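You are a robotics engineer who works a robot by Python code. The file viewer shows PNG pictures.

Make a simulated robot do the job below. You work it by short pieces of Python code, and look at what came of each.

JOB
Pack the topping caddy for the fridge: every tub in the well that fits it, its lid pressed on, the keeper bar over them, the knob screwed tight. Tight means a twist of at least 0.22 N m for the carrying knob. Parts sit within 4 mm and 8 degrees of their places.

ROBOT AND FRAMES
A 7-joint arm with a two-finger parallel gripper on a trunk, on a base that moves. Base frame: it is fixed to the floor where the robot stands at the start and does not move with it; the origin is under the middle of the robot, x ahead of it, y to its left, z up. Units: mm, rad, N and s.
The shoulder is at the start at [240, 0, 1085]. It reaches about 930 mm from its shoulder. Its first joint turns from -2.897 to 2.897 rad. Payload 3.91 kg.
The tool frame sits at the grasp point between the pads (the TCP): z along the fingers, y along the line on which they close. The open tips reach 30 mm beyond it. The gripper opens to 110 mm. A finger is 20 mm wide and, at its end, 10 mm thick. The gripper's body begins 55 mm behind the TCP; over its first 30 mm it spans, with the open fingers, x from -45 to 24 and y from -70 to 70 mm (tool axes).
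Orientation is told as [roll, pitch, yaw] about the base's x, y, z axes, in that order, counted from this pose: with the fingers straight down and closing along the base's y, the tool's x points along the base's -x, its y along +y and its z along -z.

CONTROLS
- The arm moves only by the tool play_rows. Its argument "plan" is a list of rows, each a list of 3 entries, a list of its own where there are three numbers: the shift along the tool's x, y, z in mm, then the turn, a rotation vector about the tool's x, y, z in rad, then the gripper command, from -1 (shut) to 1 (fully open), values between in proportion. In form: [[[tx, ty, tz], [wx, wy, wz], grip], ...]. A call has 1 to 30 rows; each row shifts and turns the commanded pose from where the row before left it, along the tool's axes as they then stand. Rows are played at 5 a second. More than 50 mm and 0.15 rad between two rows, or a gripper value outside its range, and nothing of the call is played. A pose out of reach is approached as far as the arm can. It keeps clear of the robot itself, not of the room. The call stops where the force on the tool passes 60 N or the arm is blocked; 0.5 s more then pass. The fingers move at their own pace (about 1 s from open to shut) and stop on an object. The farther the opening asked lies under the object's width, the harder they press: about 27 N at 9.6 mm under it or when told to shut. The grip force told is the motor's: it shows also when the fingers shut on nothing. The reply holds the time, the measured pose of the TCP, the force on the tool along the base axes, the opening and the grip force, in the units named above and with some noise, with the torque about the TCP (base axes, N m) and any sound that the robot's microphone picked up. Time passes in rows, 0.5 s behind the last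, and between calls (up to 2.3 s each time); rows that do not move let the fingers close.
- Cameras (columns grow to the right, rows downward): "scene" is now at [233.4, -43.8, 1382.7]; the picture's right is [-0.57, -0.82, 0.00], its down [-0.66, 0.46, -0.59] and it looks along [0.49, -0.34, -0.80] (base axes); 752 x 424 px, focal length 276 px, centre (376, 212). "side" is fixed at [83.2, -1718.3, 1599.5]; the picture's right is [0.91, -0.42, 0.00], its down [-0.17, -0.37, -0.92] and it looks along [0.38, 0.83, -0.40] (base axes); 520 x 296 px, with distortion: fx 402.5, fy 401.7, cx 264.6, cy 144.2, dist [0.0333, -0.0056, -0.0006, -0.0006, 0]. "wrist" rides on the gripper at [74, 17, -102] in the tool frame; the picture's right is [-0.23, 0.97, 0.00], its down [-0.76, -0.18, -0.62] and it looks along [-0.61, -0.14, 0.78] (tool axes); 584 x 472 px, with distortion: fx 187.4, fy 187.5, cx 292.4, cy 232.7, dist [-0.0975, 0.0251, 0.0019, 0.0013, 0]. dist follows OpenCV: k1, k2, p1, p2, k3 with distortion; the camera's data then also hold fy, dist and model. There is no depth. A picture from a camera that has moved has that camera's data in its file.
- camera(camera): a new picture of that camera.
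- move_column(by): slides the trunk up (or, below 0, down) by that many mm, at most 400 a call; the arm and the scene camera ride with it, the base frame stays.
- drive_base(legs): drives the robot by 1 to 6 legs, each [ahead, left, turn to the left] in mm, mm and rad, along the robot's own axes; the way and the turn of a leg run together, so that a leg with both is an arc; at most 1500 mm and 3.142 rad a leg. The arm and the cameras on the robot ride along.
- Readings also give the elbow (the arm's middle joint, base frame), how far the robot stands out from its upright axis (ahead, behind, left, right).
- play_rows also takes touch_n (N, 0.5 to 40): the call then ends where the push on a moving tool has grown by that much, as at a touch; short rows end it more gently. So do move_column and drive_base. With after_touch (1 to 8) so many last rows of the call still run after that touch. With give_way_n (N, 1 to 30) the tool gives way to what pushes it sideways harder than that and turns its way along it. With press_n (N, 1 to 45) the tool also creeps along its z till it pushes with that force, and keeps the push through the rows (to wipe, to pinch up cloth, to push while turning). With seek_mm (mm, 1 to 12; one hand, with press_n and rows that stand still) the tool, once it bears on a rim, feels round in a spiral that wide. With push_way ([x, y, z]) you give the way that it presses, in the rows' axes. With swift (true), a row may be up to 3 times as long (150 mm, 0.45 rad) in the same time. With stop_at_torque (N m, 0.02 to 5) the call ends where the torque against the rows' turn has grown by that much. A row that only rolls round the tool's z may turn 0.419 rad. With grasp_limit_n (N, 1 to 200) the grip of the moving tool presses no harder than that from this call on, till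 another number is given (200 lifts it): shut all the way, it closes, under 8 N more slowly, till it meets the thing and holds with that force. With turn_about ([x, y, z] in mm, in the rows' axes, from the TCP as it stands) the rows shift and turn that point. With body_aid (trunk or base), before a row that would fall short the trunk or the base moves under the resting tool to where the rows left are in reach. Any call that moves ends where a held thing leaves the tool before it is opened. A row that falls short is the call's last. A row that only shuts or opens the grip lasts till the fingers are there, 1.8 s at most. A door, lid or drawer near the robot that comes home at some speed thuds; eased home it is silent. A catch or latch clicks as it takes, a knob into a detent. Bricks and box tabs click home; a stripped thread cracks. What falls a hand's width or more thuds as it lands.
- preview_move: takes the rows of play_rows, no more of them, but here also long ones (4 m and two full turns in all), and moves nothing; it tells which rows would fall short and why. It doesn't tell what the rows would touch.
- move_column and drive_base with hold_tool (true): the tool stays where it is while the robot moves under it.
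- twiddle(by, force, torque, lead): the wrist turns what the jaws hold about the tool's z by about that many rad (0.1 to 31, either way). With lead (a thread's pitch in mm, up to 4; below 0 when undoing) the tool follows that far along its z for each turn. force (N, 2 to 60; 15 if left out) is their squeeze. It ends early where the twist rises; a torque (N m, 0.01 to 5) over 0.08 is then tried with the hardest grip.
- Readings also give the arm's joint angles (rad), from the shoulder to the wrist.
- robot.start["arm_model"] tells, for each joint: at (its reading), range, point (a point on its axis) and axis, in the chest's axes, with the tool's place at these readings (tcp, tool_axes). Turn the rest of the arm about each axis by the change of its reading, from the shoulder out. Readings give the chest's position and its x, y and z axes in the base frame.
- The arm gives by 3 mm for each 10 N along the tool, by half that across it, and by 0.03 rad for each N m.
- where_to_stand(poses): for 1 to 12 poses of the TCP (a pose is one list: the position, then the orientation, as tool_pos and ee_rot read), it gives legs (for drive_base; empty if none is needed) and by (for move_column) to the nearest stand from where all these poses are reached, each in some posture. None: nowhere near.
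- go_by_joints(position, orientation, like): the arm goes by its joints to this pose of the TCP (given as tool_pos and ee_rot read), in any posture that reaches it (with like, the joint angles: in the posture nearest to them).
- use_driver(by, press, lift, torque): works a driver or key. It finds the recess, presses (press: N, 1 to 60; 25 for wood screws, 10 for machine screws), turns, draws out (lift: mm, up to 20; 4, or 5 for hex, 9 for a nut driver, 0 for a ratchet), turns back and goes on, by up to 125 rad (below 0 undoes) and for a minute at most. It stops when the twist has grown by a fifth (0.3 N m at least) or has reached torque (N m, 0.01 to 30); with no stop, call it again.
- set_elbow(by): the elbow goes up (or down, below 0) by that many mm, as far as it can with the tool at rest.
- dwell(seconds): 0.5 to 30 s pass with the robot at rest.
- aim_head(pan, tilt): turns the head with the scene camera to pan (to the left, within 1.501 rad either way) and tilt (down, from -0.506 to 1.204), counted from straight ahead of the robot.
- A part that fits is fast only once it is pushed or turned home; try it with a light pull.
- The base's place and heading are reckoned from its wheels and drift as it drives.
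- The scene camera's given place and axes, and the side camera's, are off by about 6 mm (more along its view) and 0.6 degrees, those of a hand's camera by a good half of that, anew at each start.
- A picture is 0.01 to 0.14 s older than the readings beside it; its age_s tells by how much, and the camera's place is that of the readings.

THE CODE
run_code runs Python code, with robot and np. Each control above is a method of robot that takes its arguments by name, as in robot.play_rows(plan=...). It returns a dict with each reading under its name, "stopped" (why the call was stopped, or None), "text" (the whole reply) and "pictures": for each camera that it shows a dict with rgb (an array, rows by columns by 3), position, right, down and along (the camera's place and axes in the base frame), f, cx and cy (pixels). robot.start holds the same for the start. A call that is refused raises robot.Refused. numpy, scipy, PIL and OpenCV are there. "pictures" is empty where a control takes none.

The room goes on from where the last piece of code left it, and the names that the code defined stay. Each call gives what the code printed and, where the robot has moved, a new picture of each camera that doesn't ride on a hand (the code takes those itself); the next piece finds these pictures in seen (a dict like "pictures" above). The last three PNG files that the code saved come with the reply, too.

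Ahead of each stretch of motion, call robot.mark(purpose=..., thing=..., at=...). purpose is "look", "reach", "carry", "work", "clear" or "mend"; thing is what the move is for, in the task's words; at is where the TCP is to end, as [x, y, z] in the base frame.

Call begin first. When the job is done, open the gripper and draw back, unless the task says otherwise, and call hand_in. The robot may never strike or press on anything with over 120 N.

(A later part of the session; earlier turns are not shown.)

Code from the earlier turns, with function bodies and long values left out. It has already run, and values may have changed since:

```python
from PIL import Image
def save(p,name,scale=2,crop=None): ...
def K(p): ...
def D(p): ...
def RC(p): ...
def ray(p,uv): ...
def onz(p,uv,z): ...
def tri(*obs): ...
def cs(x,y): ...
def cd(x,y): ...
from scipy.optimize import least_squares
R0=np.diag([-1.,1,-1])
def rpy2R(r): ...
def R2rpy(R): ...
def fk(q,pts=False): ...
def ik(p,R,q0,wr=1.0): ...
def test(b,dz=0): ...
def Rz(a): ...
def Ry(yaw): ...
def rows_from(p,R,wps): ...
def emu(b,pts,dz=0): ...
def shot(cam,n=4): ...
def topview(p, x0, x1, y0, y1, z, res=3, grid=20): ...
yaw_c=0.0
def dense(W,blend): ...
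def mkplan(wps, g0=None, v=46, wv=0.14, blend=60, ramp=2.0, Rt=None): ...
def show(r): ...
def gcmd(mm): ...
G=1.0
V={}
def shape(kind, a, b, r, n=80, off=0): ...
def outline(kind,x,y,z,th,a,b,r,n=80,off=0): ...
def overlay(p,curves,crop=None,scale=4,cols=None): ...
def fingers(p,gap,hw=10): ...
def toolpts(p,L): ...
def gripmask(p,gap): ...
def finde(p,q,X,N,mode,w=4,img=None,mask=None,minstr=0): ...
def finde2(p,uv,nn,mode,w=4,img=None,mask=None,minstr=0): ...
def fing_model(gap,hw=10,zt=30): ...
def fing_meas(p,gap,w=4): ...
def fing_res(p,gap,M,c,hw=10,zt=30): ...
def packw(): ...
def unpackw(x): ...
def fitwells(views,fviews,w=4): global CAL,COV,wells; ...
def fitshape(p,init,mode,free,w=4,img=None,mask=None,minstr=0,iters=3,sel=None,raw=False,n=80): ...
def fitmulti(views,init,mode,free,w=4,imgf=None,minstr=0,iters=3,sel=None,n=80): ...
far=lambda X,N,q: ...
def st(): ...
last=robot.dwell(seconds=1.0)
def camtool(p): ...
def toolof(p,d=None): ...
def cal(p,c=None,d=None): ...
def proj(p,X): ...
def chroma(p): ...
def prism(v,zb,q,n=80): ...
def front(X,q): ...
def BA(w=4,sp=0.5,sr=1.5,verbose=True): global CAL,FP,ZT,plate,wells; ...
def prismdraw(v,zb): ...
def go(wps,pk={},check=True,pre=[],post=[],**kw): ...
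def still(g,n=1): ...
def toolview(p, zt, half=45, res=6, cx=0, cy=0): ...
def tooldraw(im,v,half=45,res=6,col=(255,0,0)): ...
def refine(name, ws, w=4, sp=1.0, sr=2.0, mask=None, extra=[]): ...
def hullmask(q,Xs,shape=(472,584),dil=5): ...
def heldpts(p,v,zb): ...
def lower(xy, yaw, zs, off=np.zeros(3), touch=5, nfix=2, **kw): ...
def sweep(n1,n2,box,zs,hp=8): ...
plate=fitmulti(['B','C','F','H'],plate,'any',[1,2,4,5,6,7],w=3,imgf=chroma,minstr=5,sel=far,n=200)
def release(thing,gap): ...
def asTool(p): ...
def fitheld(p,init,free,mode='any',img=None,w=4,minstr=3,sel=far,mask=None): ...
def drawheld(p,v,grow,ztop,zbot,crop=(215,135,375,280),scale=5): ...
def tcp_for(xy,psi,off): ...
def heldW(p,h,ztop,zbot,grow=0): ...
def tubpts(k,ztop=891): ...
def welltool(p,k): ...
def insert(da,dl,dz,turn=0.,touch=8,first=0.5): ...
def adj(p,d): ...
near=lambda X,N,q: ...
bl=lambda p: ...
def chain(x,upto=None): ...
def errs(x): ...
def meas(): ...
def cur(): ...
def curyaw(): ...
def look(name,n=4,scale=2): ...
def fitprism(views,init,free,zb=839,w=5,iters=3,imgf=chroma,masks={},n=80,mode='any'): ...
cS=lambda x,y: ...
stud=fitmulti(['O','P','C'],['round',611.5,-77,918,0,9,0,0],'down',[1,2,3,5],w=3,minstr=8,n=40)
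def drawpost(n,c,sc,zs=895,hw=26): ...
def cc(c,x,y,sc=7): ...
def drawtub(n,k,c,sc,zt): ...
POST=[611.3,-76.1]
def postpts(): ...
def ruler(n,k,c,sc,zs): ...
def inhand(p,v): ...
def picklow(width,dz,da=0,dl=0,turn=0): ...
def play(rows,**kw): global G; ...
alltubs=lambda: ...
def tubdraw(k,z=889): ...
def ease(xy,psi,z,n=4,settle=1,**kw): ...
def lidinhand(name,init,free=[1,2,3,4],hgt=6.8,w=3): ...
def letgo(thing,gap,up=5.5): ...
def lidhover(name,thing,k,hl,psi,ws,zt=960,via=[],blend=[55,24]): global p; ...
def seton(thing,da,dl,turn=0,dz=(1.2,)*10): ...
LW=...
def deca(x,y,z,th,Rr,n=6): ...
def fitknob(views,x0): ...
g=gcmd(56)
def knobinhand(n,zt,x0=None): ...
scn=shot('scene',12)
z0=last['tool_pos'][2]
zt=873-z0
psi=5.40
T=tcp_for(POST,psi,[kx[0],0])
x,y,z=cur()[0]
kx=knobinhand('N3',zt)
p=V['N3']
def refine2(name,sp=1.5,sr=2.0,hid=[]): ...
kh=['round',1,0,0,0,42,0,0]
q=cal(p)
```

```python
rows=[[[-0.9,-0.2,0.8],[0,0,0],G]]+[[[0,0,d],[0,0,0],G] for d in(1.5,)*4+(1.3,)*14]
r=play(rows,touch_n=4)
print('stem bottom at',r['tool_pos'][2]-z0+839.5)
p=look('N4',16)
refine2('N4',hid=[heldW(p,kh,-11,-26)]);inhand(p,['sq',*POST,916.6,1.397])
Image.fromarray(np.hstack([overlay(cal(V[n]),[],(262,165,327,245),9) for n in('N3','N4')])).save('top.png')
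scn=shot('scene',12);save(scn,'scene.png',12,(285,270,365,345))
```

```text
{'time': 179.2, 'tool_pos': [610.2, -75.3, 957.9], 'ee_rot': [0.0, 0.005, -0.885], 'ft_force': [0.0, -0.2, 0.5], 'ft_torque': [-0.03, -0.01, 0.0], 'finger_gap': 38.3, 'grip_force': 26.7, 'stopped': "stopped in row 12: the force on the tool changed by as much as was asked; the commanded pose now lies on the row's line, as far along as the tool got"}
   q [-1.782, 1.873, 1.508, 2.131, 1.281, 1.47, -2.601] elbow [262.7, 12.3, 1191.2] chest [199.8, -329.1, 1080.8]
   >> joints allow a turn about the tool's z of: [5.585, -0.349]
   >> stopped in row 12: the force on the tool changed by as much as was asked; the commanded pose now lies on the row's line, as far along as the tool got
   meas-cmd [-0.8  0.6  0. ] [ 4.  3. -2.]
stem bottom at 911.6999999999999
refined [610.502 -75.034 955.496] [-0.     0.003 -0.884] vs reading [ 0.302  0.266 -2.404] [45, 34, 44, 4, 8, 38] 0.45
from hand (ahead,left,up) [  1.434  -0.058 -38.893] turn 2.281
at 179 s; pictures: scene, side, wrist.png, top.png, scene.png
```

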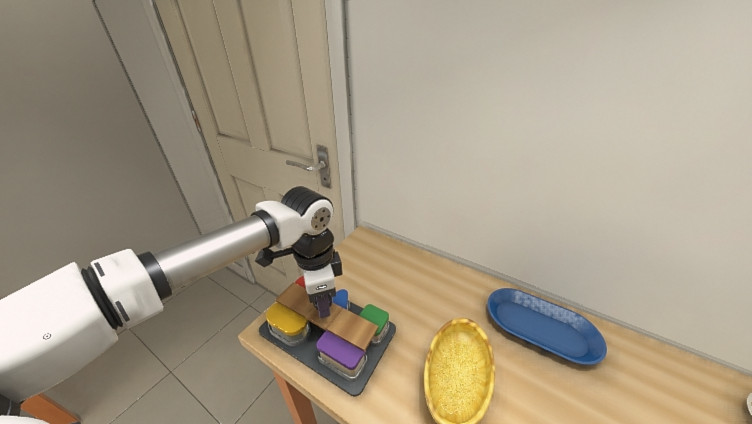

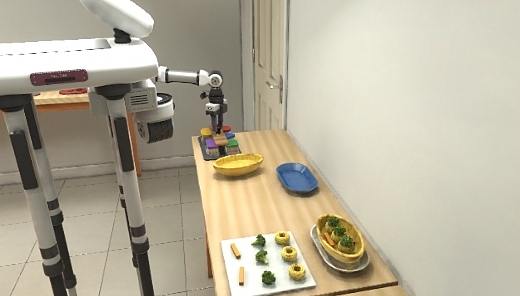

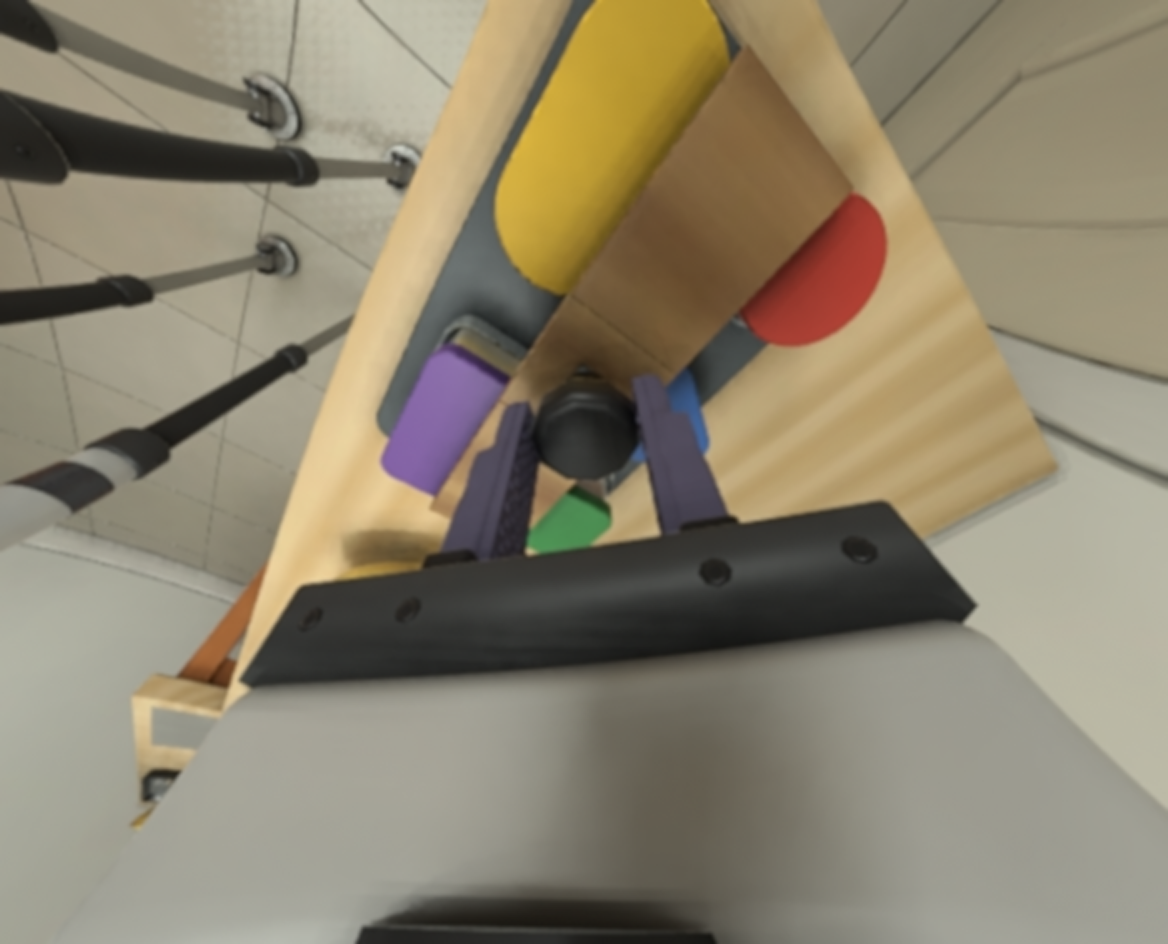

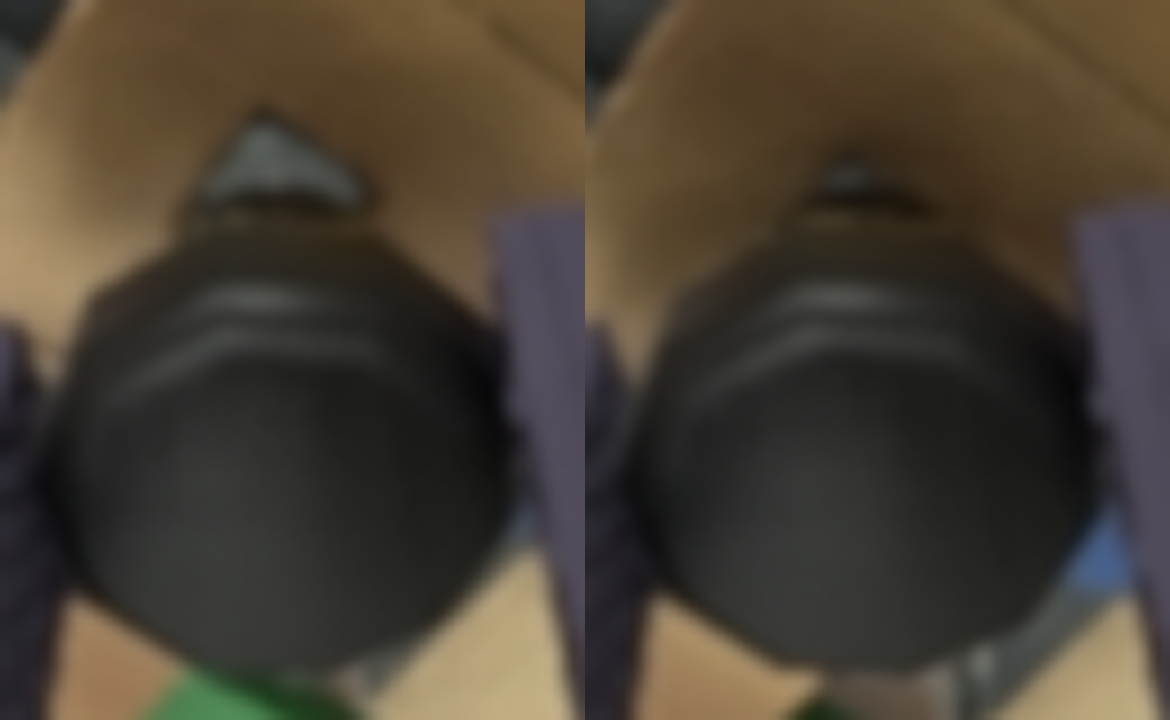

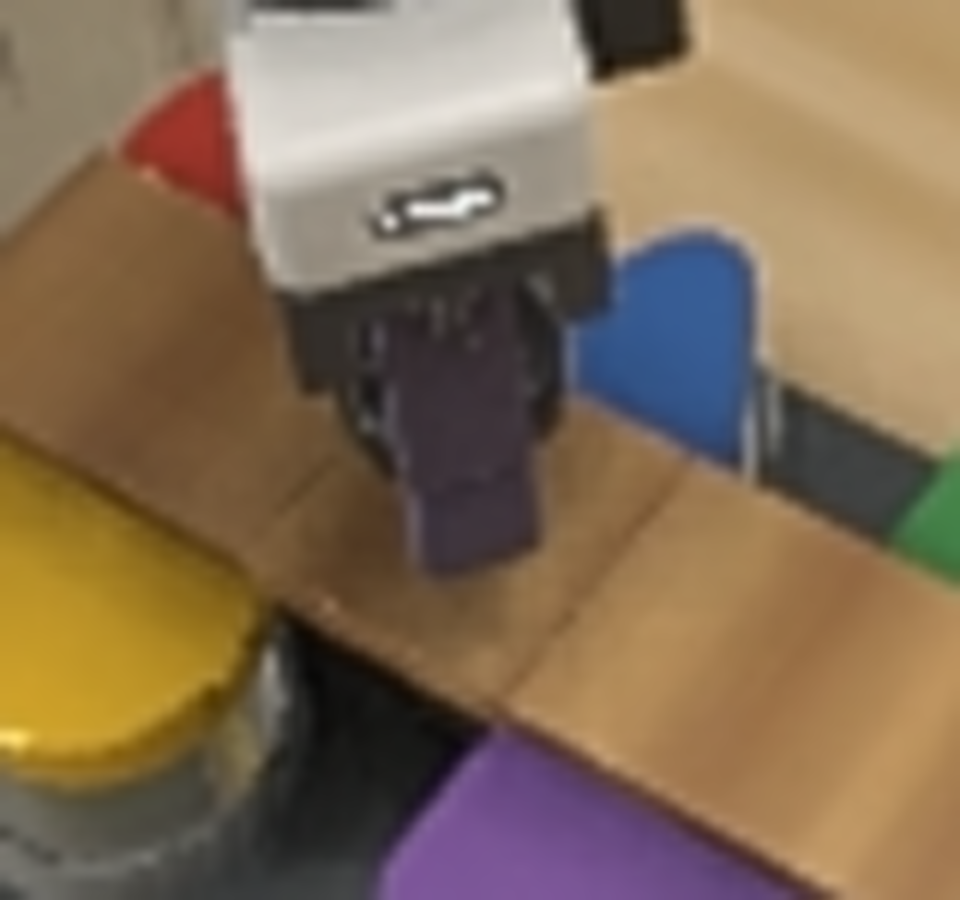

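```python
robot.mark(purpose='work',thing='carrying knob',at=[611,-76,950])
def screw(ws,press=5,tq=0.15,ab=[-0.9,0,0]):
    rows=[[[0,0,0],[0,0,float(w_)],G] for w_ in ws]
    return play(rows,press_n=press,stop_at_torque=tq,turn_about=ab)
zs0=last['tool_pos'][2]
try: r=screw([0.12,0.22]+[0.3]*11+[0.2])
except robot.Refused as e:
    print('refused',e);r=screw([0.1]+[0.148]*25)
print('sunk',zs0-r['tool_pos'][2],'yaw',yaw_c)
p=look('N5',12)
refine2('N5',hid=[heldW(p,kh,-11,-26)]);inhand(p,['sq',*POST,916.6,1.397])
```

```text
{'time': 182.4, 'tool_pos': [610.9, -78.6, 956.4], 'ee_rot': [-0.002, 0.0, 1.556], 'ft_force': [-0.1, -3.5, 2.4], 'ft_torque': [-0.11, -0.06, 0.03], 'finger_gap': 38.3, 'grip_force': 26.3, 'stopped': None}
   q [-1.745, 1.607, 1.367, 2.138, 1.429, 1.721, 1.178] elbow [269.6, 31.2, 1102.2] chest [199.7, -329.3, 1080.8]
   >> joints allow a turn about the tool's z of: [1.745, -4.189]
   meas-cmd [0. 0. 0.] [0. 0. 0.]
sunk 1.5 yaw 1.556
refined [613.07  -78.382 954.457] [-0.001 -0.001  1.561] vs reading [ 2.17   0.218 -1.943] [46, 0, 0, 30, 52, 22] 0.47
from hand (ahead,left,up) [  2.22    1.837 -37.857] turn -0.164
at 182 s; pictures: scene, side, wrist.png
```

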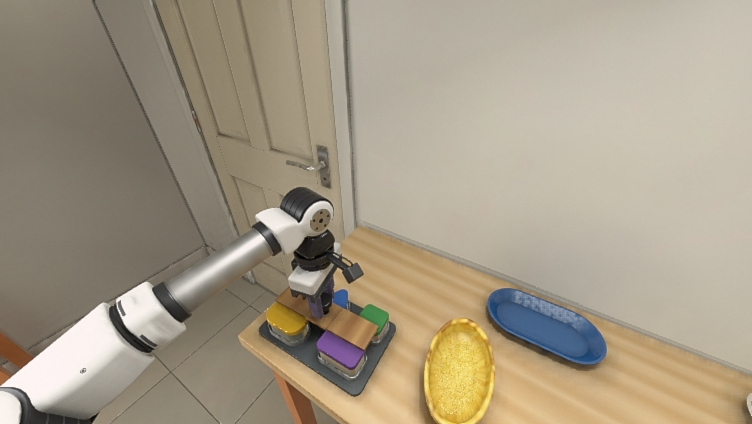

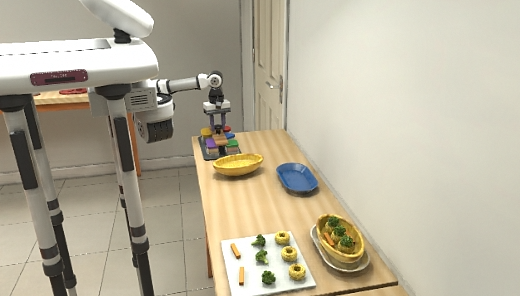

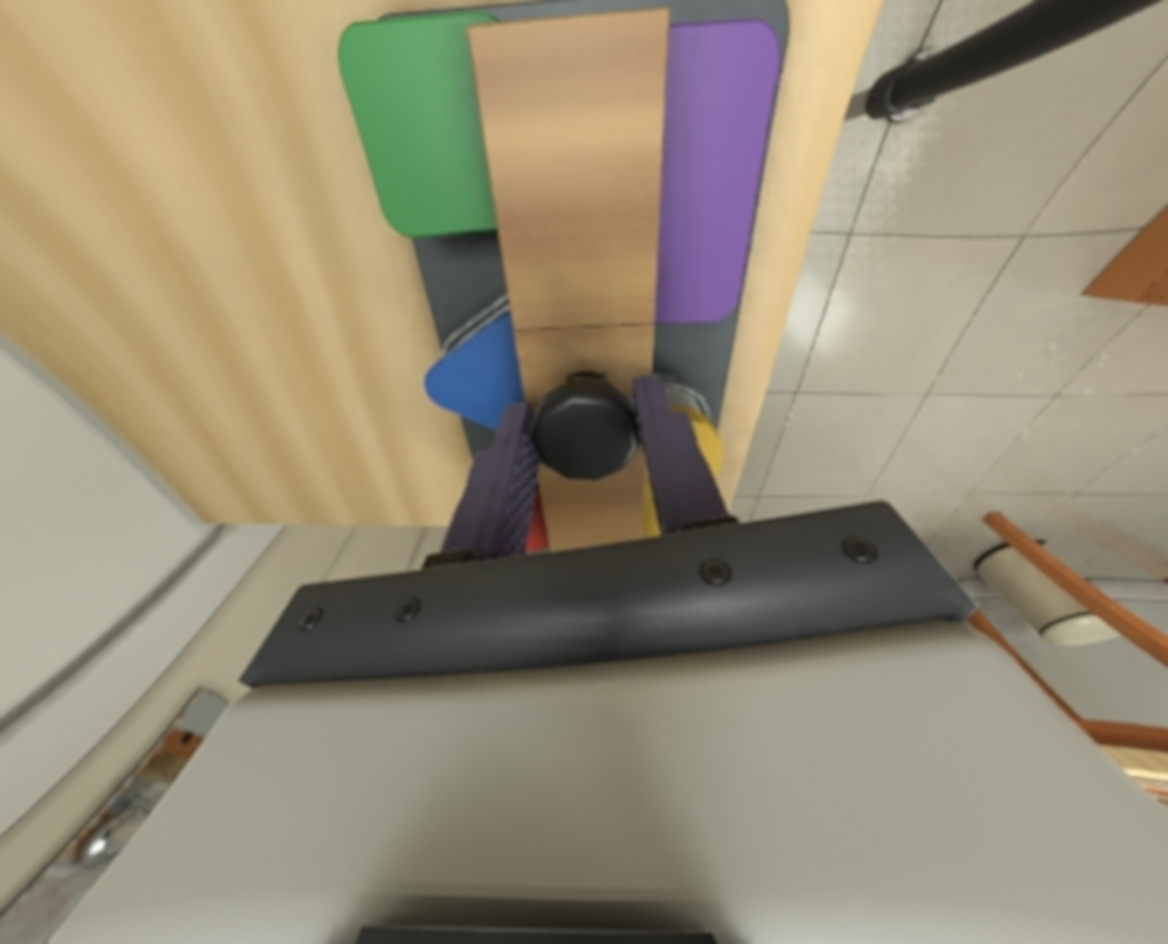

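```python
import inspect
print({k:v for k,v in last.items() if k not in ('pictures','text')})
look('k_mid',3)
p=shot('scene',3); save(p,'scene_c.png',5,(255,260,405,400))
```

```text
{'stopped': None, 'time': 182.4, 'tool_pos': [610.9, -78.6, 956.4], 'ee_rot': [-0.002, 0.0, 1.556], 'ft_force': [-0.1, -3.5, 2.4], 'ft_torque': [-0.11, -0.06, 0.03], 'finger_gap': 38.3, 'grip_force': 26.3, 'joint angles': [-1.745, 1.607, 1.367, 2.138, 1.429, 1.721, 1.178], 'elbow': [269.6, 31.2, 1102.2], "joints allow a turn about the tool's z of": [1.745, -4.189], 'trunk travel left (down, up)': [-596.0, 86.0], 'robot x, y, heading': [61.3, -328.4, 0.0], 'stands out': [608.0, 340.0, 424.0, 340.0], 'chest position': [199.7, -329.3, 1080.8], 'chest axes': [[1.0, -0.0016, 0.0001], [0.0016, 1.0, 0.0002], [-0.0001, -0.0002, 1.0]], 'head pan, tilt': [0.351, 0.6]}
at 182 s; pictures: wrist.png, scene_c.png
```

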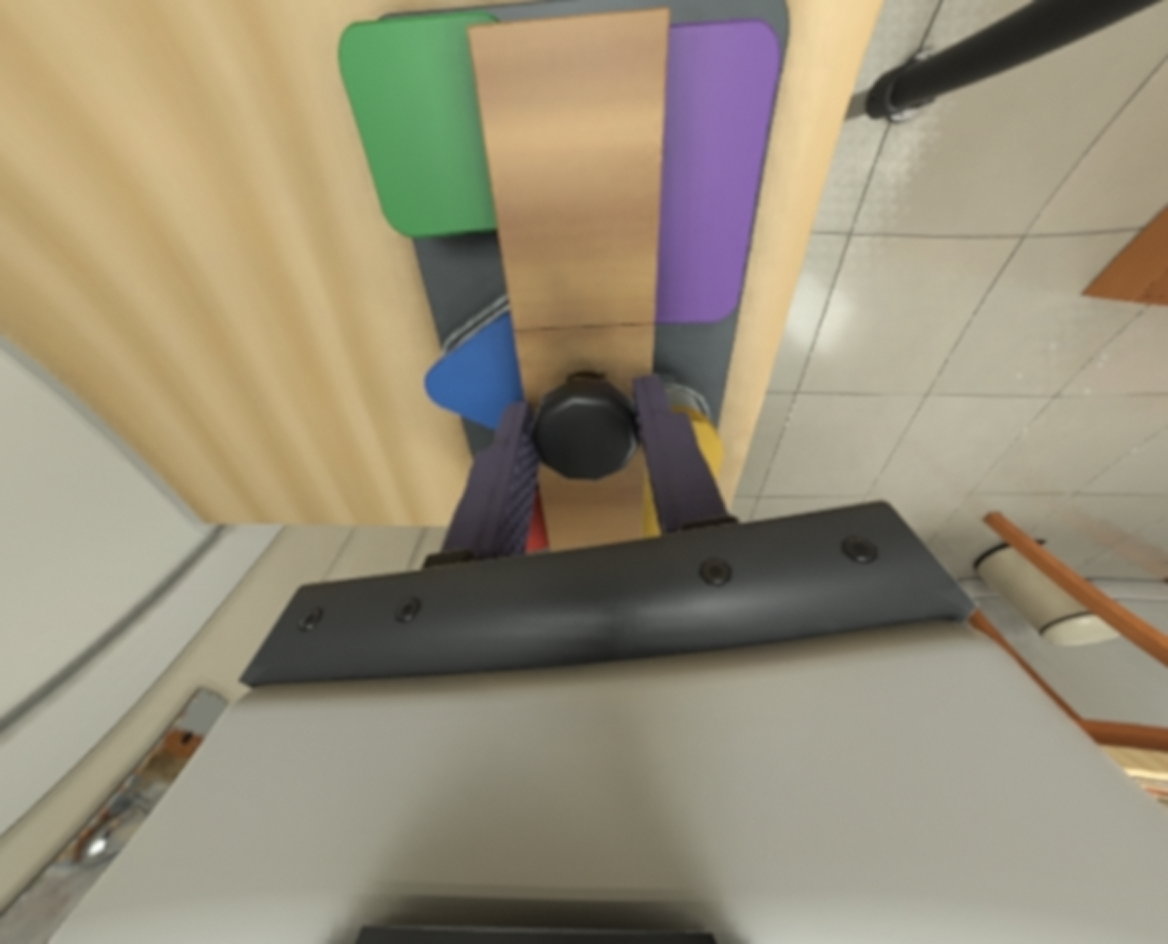

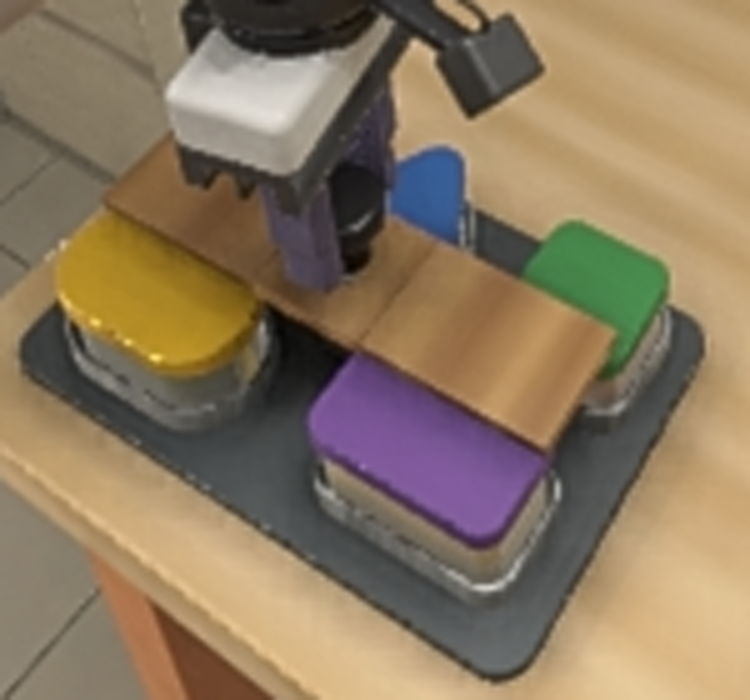

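```python
robot.mark(purpose='work',thing='carrying knob',at=[611,-77,955])
r=screw([0.15]+[0.2]*7+[0.08],press=5,tq=0.12)
print(r['text'])
look('k_mid2',3)
```

```text
{'time': 184.7, 'tool_pos': [609.9, -75.6, 955.2], 'ee_rot': [-0.005, 0.0, -0.074], 'ft_force': [-2.5, -2.2, 4.9], 'ft_torque': [-0.08, 0.0, 0.0], 'finger_gap': 38.3, 'grip_force': 26.9, 'stopped': None}
   q [-1.735, 1.539, 1.33, 2.135, 1.464, 1.791, 2.805] elbow [275.8, 30.0, 1077.9] chest [199.4, -329.3, 1080.9]
   >> joints allow a turn about the tool's z of: [0.175, -5.76]
   meas-cmd [0. 0. 0.] [0. 0. 0.]
time: 184.7
tool_pos: [609.9, -75.6, 955.2]
ee_rot: [-0.005, 0.0, -0.074]
ft_force: [-2.5, -2.2, 4.9]
ft_torque: [-0.08, 0.0, 0.0]
finger_gap: 38.3
grip_force: 26.9
joint angles: [-1.735, 1.539, 1.33, 2.135, 1.464, 1.791, 2.805]
elbow: [275.8, 30.0, 1077.9]
joints allow a turn about the tool's z of: [0.175, -5.76]
trunk travel left (down, up): [-596.0, 86.0]
robot x, y, heading: [61.3, -328.4, 0.0]
stands out: [598.0, 340.0, 423.0, 340.0]
chest position: [199.4, -329.3, 1080.9]
chest axes: [[1.0, -0.0015, 0.0005], [0.0015, 1.0, 0.0003], [-0.0005, -0.0003, 1.0]]
head pan, tilt: [0.351, 0.6]
at 185 s; pictures: scene, side, wrist.png
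```

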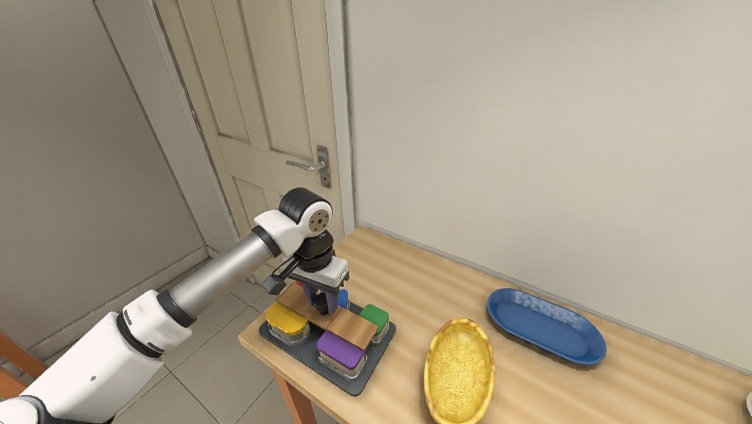

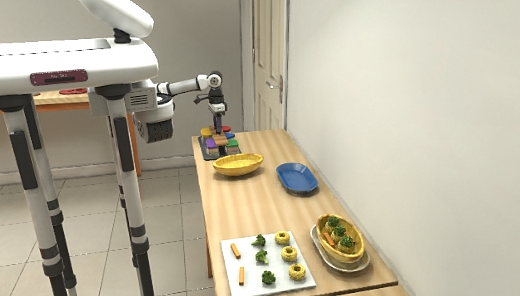

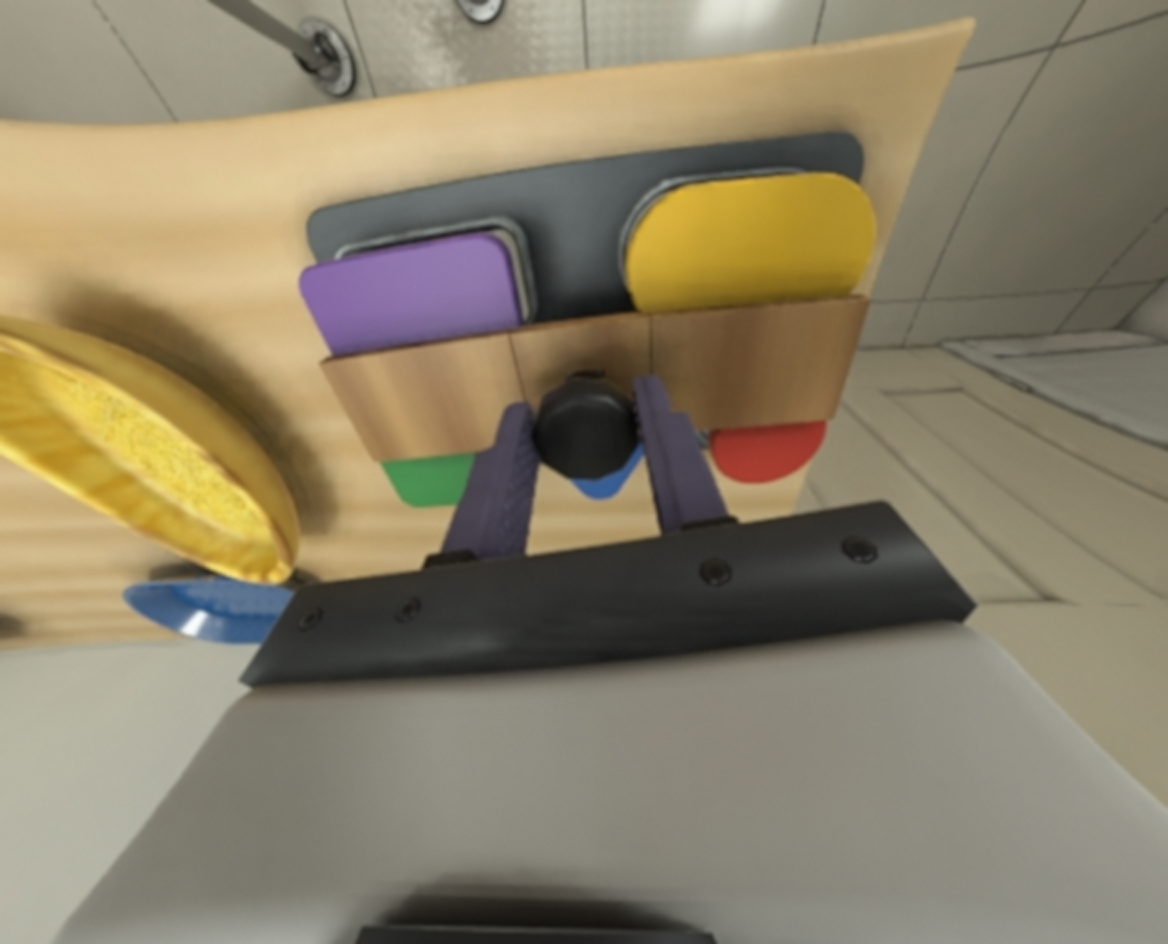

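```python
p=V['k_mid2']
try:
    print(refine2('k_mid2',hid=[heldW(p,kh,-11,-26)]))
except Exception as e: print('err',e)
```

```text
refined [610.318 -75.119 954.541] [-0.005 -0.002 -0.069] vs reading [ 0.418  0.481 -0.659] [48, 46, 19, 11, 12, 61] 0.64
None
at 185 s; pictures: none, as the robot has not moved
```

```python
robot.mark(purpose='work',thing='carrying knob',at=[611,-77,954])
P,R=meas()
d=R.T@(np.array([610.6,-76.5,P[2]])-P)
print(d)
g=gcmd(50)
ws=[0.2,0.35]+[0.415]*11+[0.35,0.19]
rows=still(g)+[[[float(d[0]),float(d[1]),0],[0,0,0],g]]+[[[0,0,0],[0,0,-w_],g] for w_ in ws]+still(-1)
print(sum(ws),robot.preview_move(plan=rows)['text'])
r=play(rows)
look('k_re1',3)
```

```text
[-0.765 -0.846  0.004]
5.654999999999999 every row is in reach
{'time': 190.2, 'tool_pos': [611.0, -76.4, 952.9], 'ee_rot': [-0.001, 0.005, -0.702], 'ft_force': [-2.2, -1.5, 0.3], 'ft_torque': [0.0, -0.1, -0.01], 'finger_gap': 38.3, 'grip_force': 27.1, 'stopped': None}
   q [-1.78, 1.918, 1.534, 2.131, 1.257, 1.424, -2.775] elbow [264.5, 8.0, 1201.4] chest [200.0, -330.0, 1079.0]
   >> joints allow a turn about the tool's z of: [5.76, -0.175]
   meas-cmd [ 0.4  0.1 -2.3] [7. 4. 0.]
at 190 s; pictures: scene, side, wrist.png
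```

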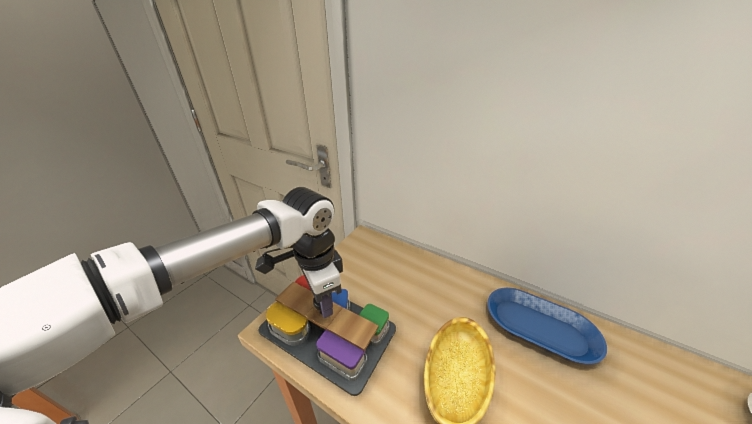

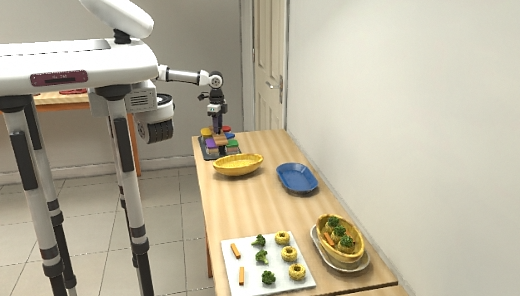

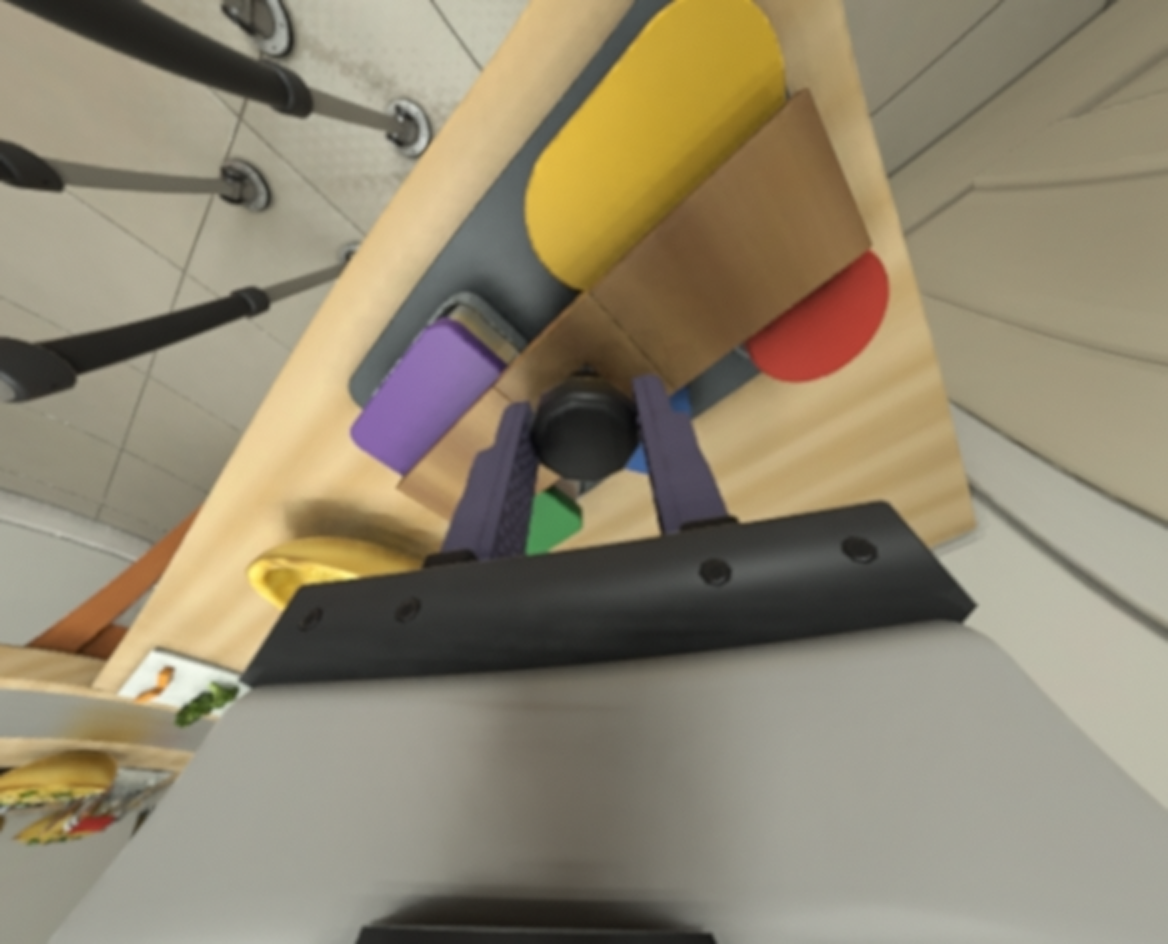

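```python
robot.mark(purpose='work',thing='carrying knob',at=[611,-77,950])
rows=[[[0,0,0],[0,0,float(w_)],G] for w_ in [0.12]+[0.2]*27+[0.1]]
r=play(rows,press_n=5,stop_at_torque=0.1)
print(r['text'])
look('k_s2',3)
```

```text
{'time': 196.5, 'tool_pos': [611.6, -77.6, 951.7], 'ee_rot': [0.0, 0.005, -0.037], 'ft_force': [-3.6, -1.0, 4.8], 'ft_torque': [0.09, 0.08, 0.08], 'finger_gap': 38.3, 'grip_force': 27.6, 'stopped': None}
   q [-1.731, 1.553, 1.342, 2.129, 1.459, 1.778, 2.768] elbow [279.6, 28.7, 1081.3] chest [199.8, -330.1, 1079.1]
   >> joints allow a turn about the tool's z of: [0.175, -5.76]
   meas-cmd [0. 0. 0.] [0. 0. 0.]
time: 196.5
tool_pos: [611.6, -77.6, 951.7]
ee_rot: [0.0, 0.005, -0.037]
ft_force: [-3.6, -1.0, 4.8]
ft_torque: [0.09, 0.08, 0.08]
finger_gap: 38.3
grip_force: 27.6
joint angles: [-1.731, 1.553, 1.342, 2.129, 1.459, 1.778, 2.768]
elbow: [279.6, 28.7, 1081.3]
joints allow a turn about the tool's z of: [0.175, -5.76]
trunk travel left (down, up): [-596.0, 86.0]
robot x, y, heading: [61.3, -328.4, 0.0]
stands out: [601.0, 340.0, 423.0, 340.0]
chest position: [199.8, -330.1, 1079.1]
chest axes: [[1.0, -0.0015, 0.0005], [0.0015, 1.0, 0.0003], [-0.0005, -0.0003, 1.0]]
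head pan, tilt: [0.351, 0.6]
at 196 s; pictures: scene, side, wrist.png
```

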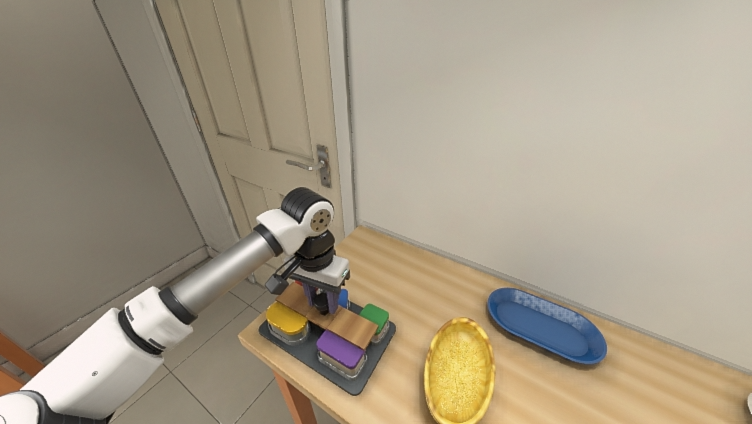

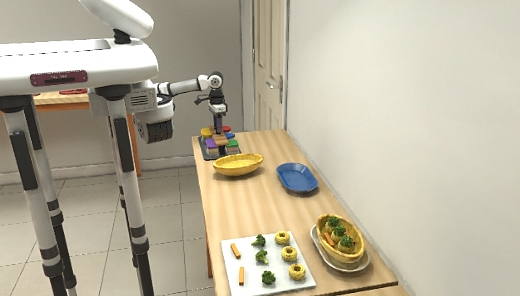

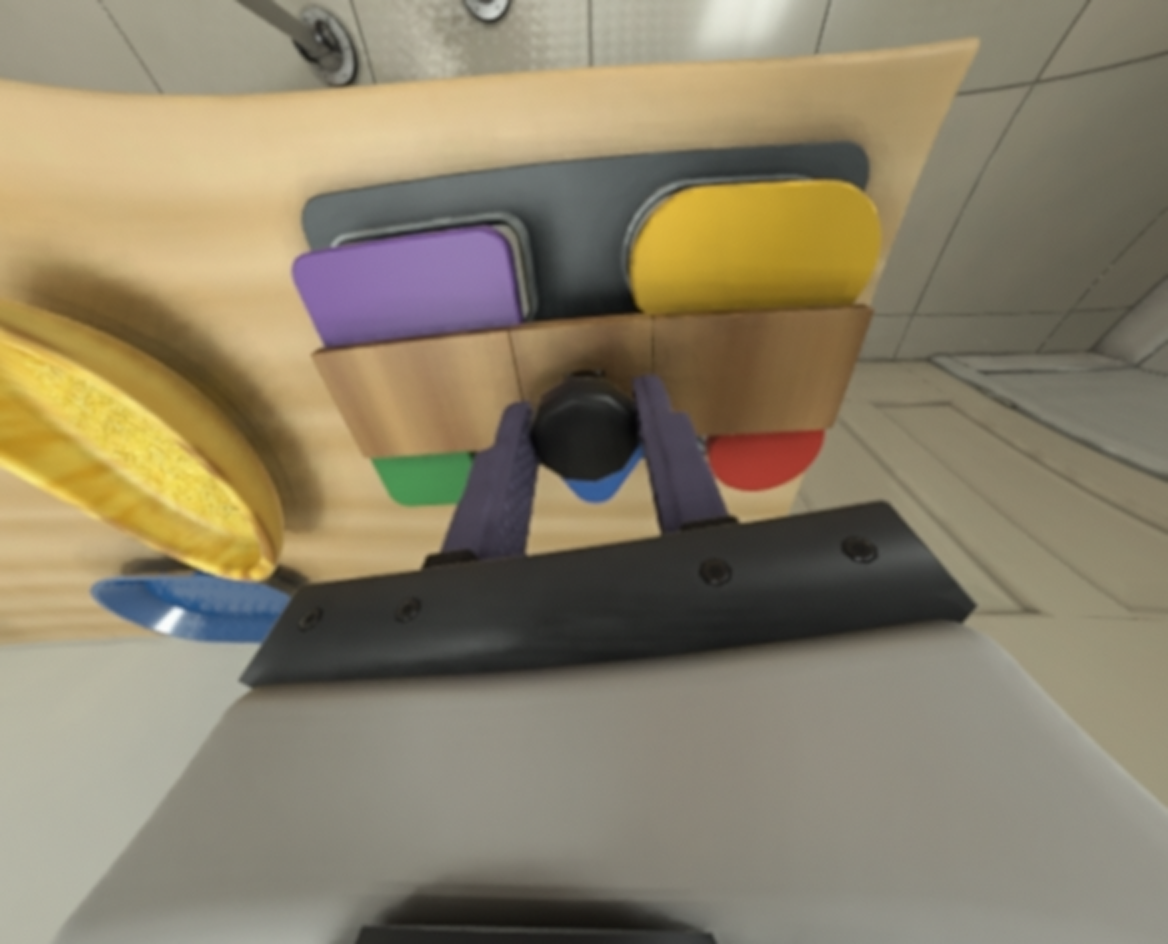

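```python
r=robot.dwell(seconds=0.6); print(r['text'])
p=V['k_s2']; refine2('k_s2',hid=[heldW(p,kh,-11,-26)])
p=V['k_re1']; refine2('k_re1',hid=[heldW(p,kh,-11,-26)])
p=shot('scene',5); save(p,'scene_c.png',8,(285,280,365,345))
from PIL import Image
ims=[Image.fromarray(np.clip(V[n]['rgb'],0,255).astype('uint8')).crop((252,165,332,250)).resize((480,510),Image.BICUBIC) for n in ('k_mid2','k_re1','k_s2')]
o=Image.new('RGB',(1440,510)); [o.paste(im,(480*i,0)) for i,im in enumerate(ims)]
o=Image.fromarray((255*(np.array(o)/255.)**0.55).astype('uint8')); o.save('cmp.png')
```

```text
time: 197.1
tool_pos: [611.6, -77.6, 951.7]
ee_rot: [0.0, 0.005, -0.037]
ft_force: [-3.1, -0.7, 4.5]
mean force: [-3.36, -1.55, 5.13]
ft_torque: [-0.01, 0.05, 0.03]
finger_gap: 38.3
grip_force: 27.4
joint angles: [-1.731, 1.553, 1.342, 2.129, 1.459, 1.778, 2.768]
elbow: [279.6, 28.7, 1081.3]
trunk travel left (down, up): [-596.0, 86.0]
robot x, y, heading: [61.3, -328.4, 0.0]
stands out: [601.0, 340.0, 423.0, 340.0]
chest position: [199.8, -330.1, 1079.1]
chest axes: [[1.0, -0.0016, 0.0005], [0.0016, 1.0, 0.0003], [-0.0005, -0.0003, 1.0]]
head pan, tilt: [0.351, 0.6]
refined [611.786 -75.519 951.336] [-0.002  0.004 -0.033] vs reading [ 0.186  2.081 -0.364] [49, 46, 19, 11, 15, 61] 0.67
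refined [611.774 -75.515 952.283] [-0.002  0.003 -0.702] vs reading [ 0.774  0.885 -0.617] [46, 37, 43, 0, 10, 49] 0.46
at 197 s; pictures: scene, side, scene_c.png, cmp.png
```

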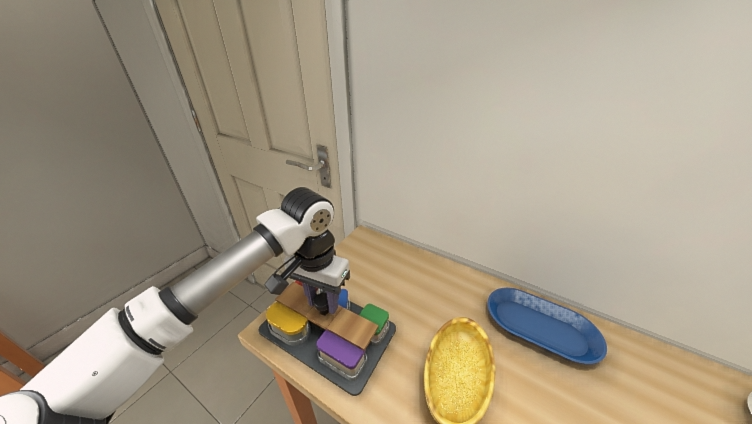

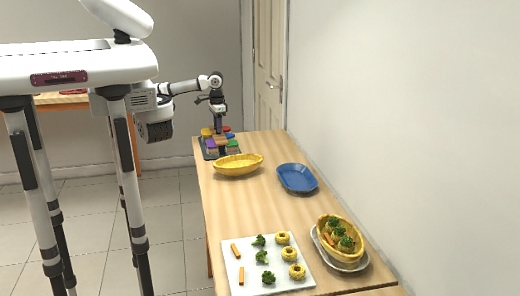

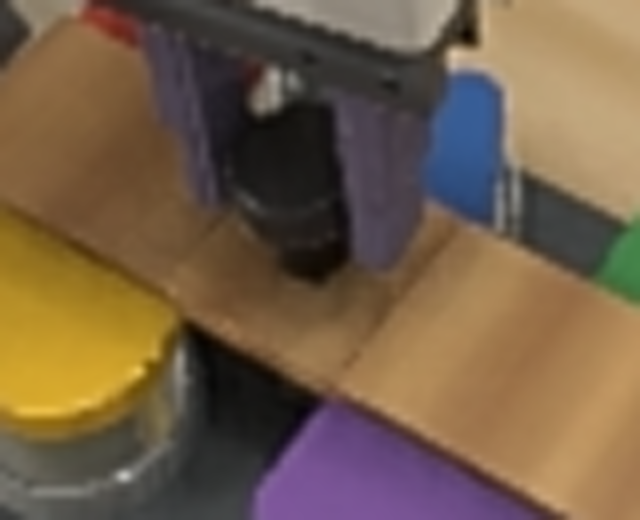

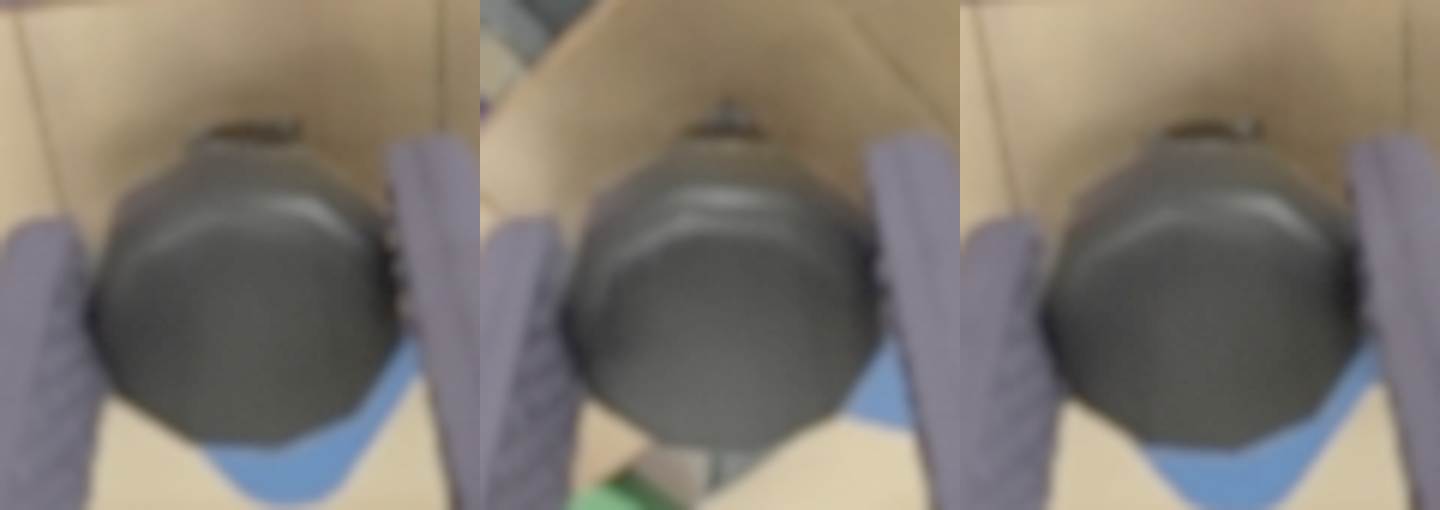

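```python
def regrip(xy=None,up=1.8,back=5.655):
    P,R=meas()
    tgt=np.array([P[0],P[1],P[2]]) if xy is None else np.array([xy[0],xy[1],P[2]])
    d=R.T@(tgt-P)
    g=gcmd(50)
    n=int(np.ceil((back-1.09)/0.415))
    ws=[0.2,0.35]+[(back-1.09)/n]*n+[0.35,0.19]
    rows=[[[float(d[0]),float(d[1]),-up],[0,0,0],G]]+still(g)+[[[0,0,0],[0,0,-w_],g] for w_ in ws]+still(-1)
    t=robot.preview_move(plan=rows)['text']
    assert 'every row is in reach' in t,t
    return play(rows)
def stroke(total=5.62,w=0.22,press=5,tq=0.1):
    n=int(np.ceil((total-0.22)/w))
    rows=[[[0,0,0],[0,0,float(w_)],G] for w_ in [0.12]+[(total-0.22)/n]*n+[0.1]]
    return play(rows,press_n=press,stop_at_torque=tq)
robot.mark(purpose='work',thing='carrying knob',at=[611,-78,950])
r=regrip((611.0,-77.9))
if not r['stopped'] and abs(r['finger_gap']-38.5)<2:
    look('k_re2',3)
    r=stroke()
    look('k_s3',3)
    for n in ('k_re2','k_s3'):
        p=V[n]; refine2(n,hid=[heldW(p,kh,-11,-26)])
```

```text
{'time': 202.2, 'tool_pos': [611.4, -77.4, 952.1], 'ee_rot': [0.002, 0.002, -0.659], 'ft_force': [-1.6, -1.4, 0.6], 'ft_torque': [0.0, -0.02, -0.02], 'finger_gap': 38.3, 'grip_force': 27.2, 'stopped': None}
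   q [-1.782, 1.943, 1.555, 2.135, 1.246, 1.391, -2.808] elbow [264.4, 4.0, 1209.9] chest [199.6, -329.5, 1080.4]
   >> joints allow a turn about the tool's z of: [5.76, -0.175]
   meas-cmd [ 0.4  0.5 -1.4] [ 3. -5.  6.]
{'time': 208.0, 'tool_pos': [612.1, -76.9, 951.9], 'ee_rot': [0.001, 0.004, 0.004], 'ft_force': [-2.6, -1.2, 4.1], 'ft_torque': [0.0, 0.06, 0.03], 'finger_gap': 38.3, 'grip_force': 27.2, 'stopped': None}
   q [-1.737, 1.567, 1.356, 2.133, 1.457, 1.759, 2.73] elbow [275.9, 31.3, 1088.9] chest [199.4, -329.5, 1080.4]
   >> joints allow a turn about the tool's z of: [0.175, -5.236]
   meas-cmd [0. 0. 0.] [0. 0. 0.]
refined [611.289 -75.508 951.6  ] [ 0.001 -0.001 -0.66 ] vs reading [-0.111  1.892 -0.5  ] [46, 39, 43, 0, 10, 49] 0.45
refined [612.033 -75.365 950.939] [-0.002  0.004  0.009] vs reading [-0.067  1.535 -0.961] [48, 26, 17, 9, 19, 60] 0.59
at 208 s; pictures: scene, side, wrist.png
```

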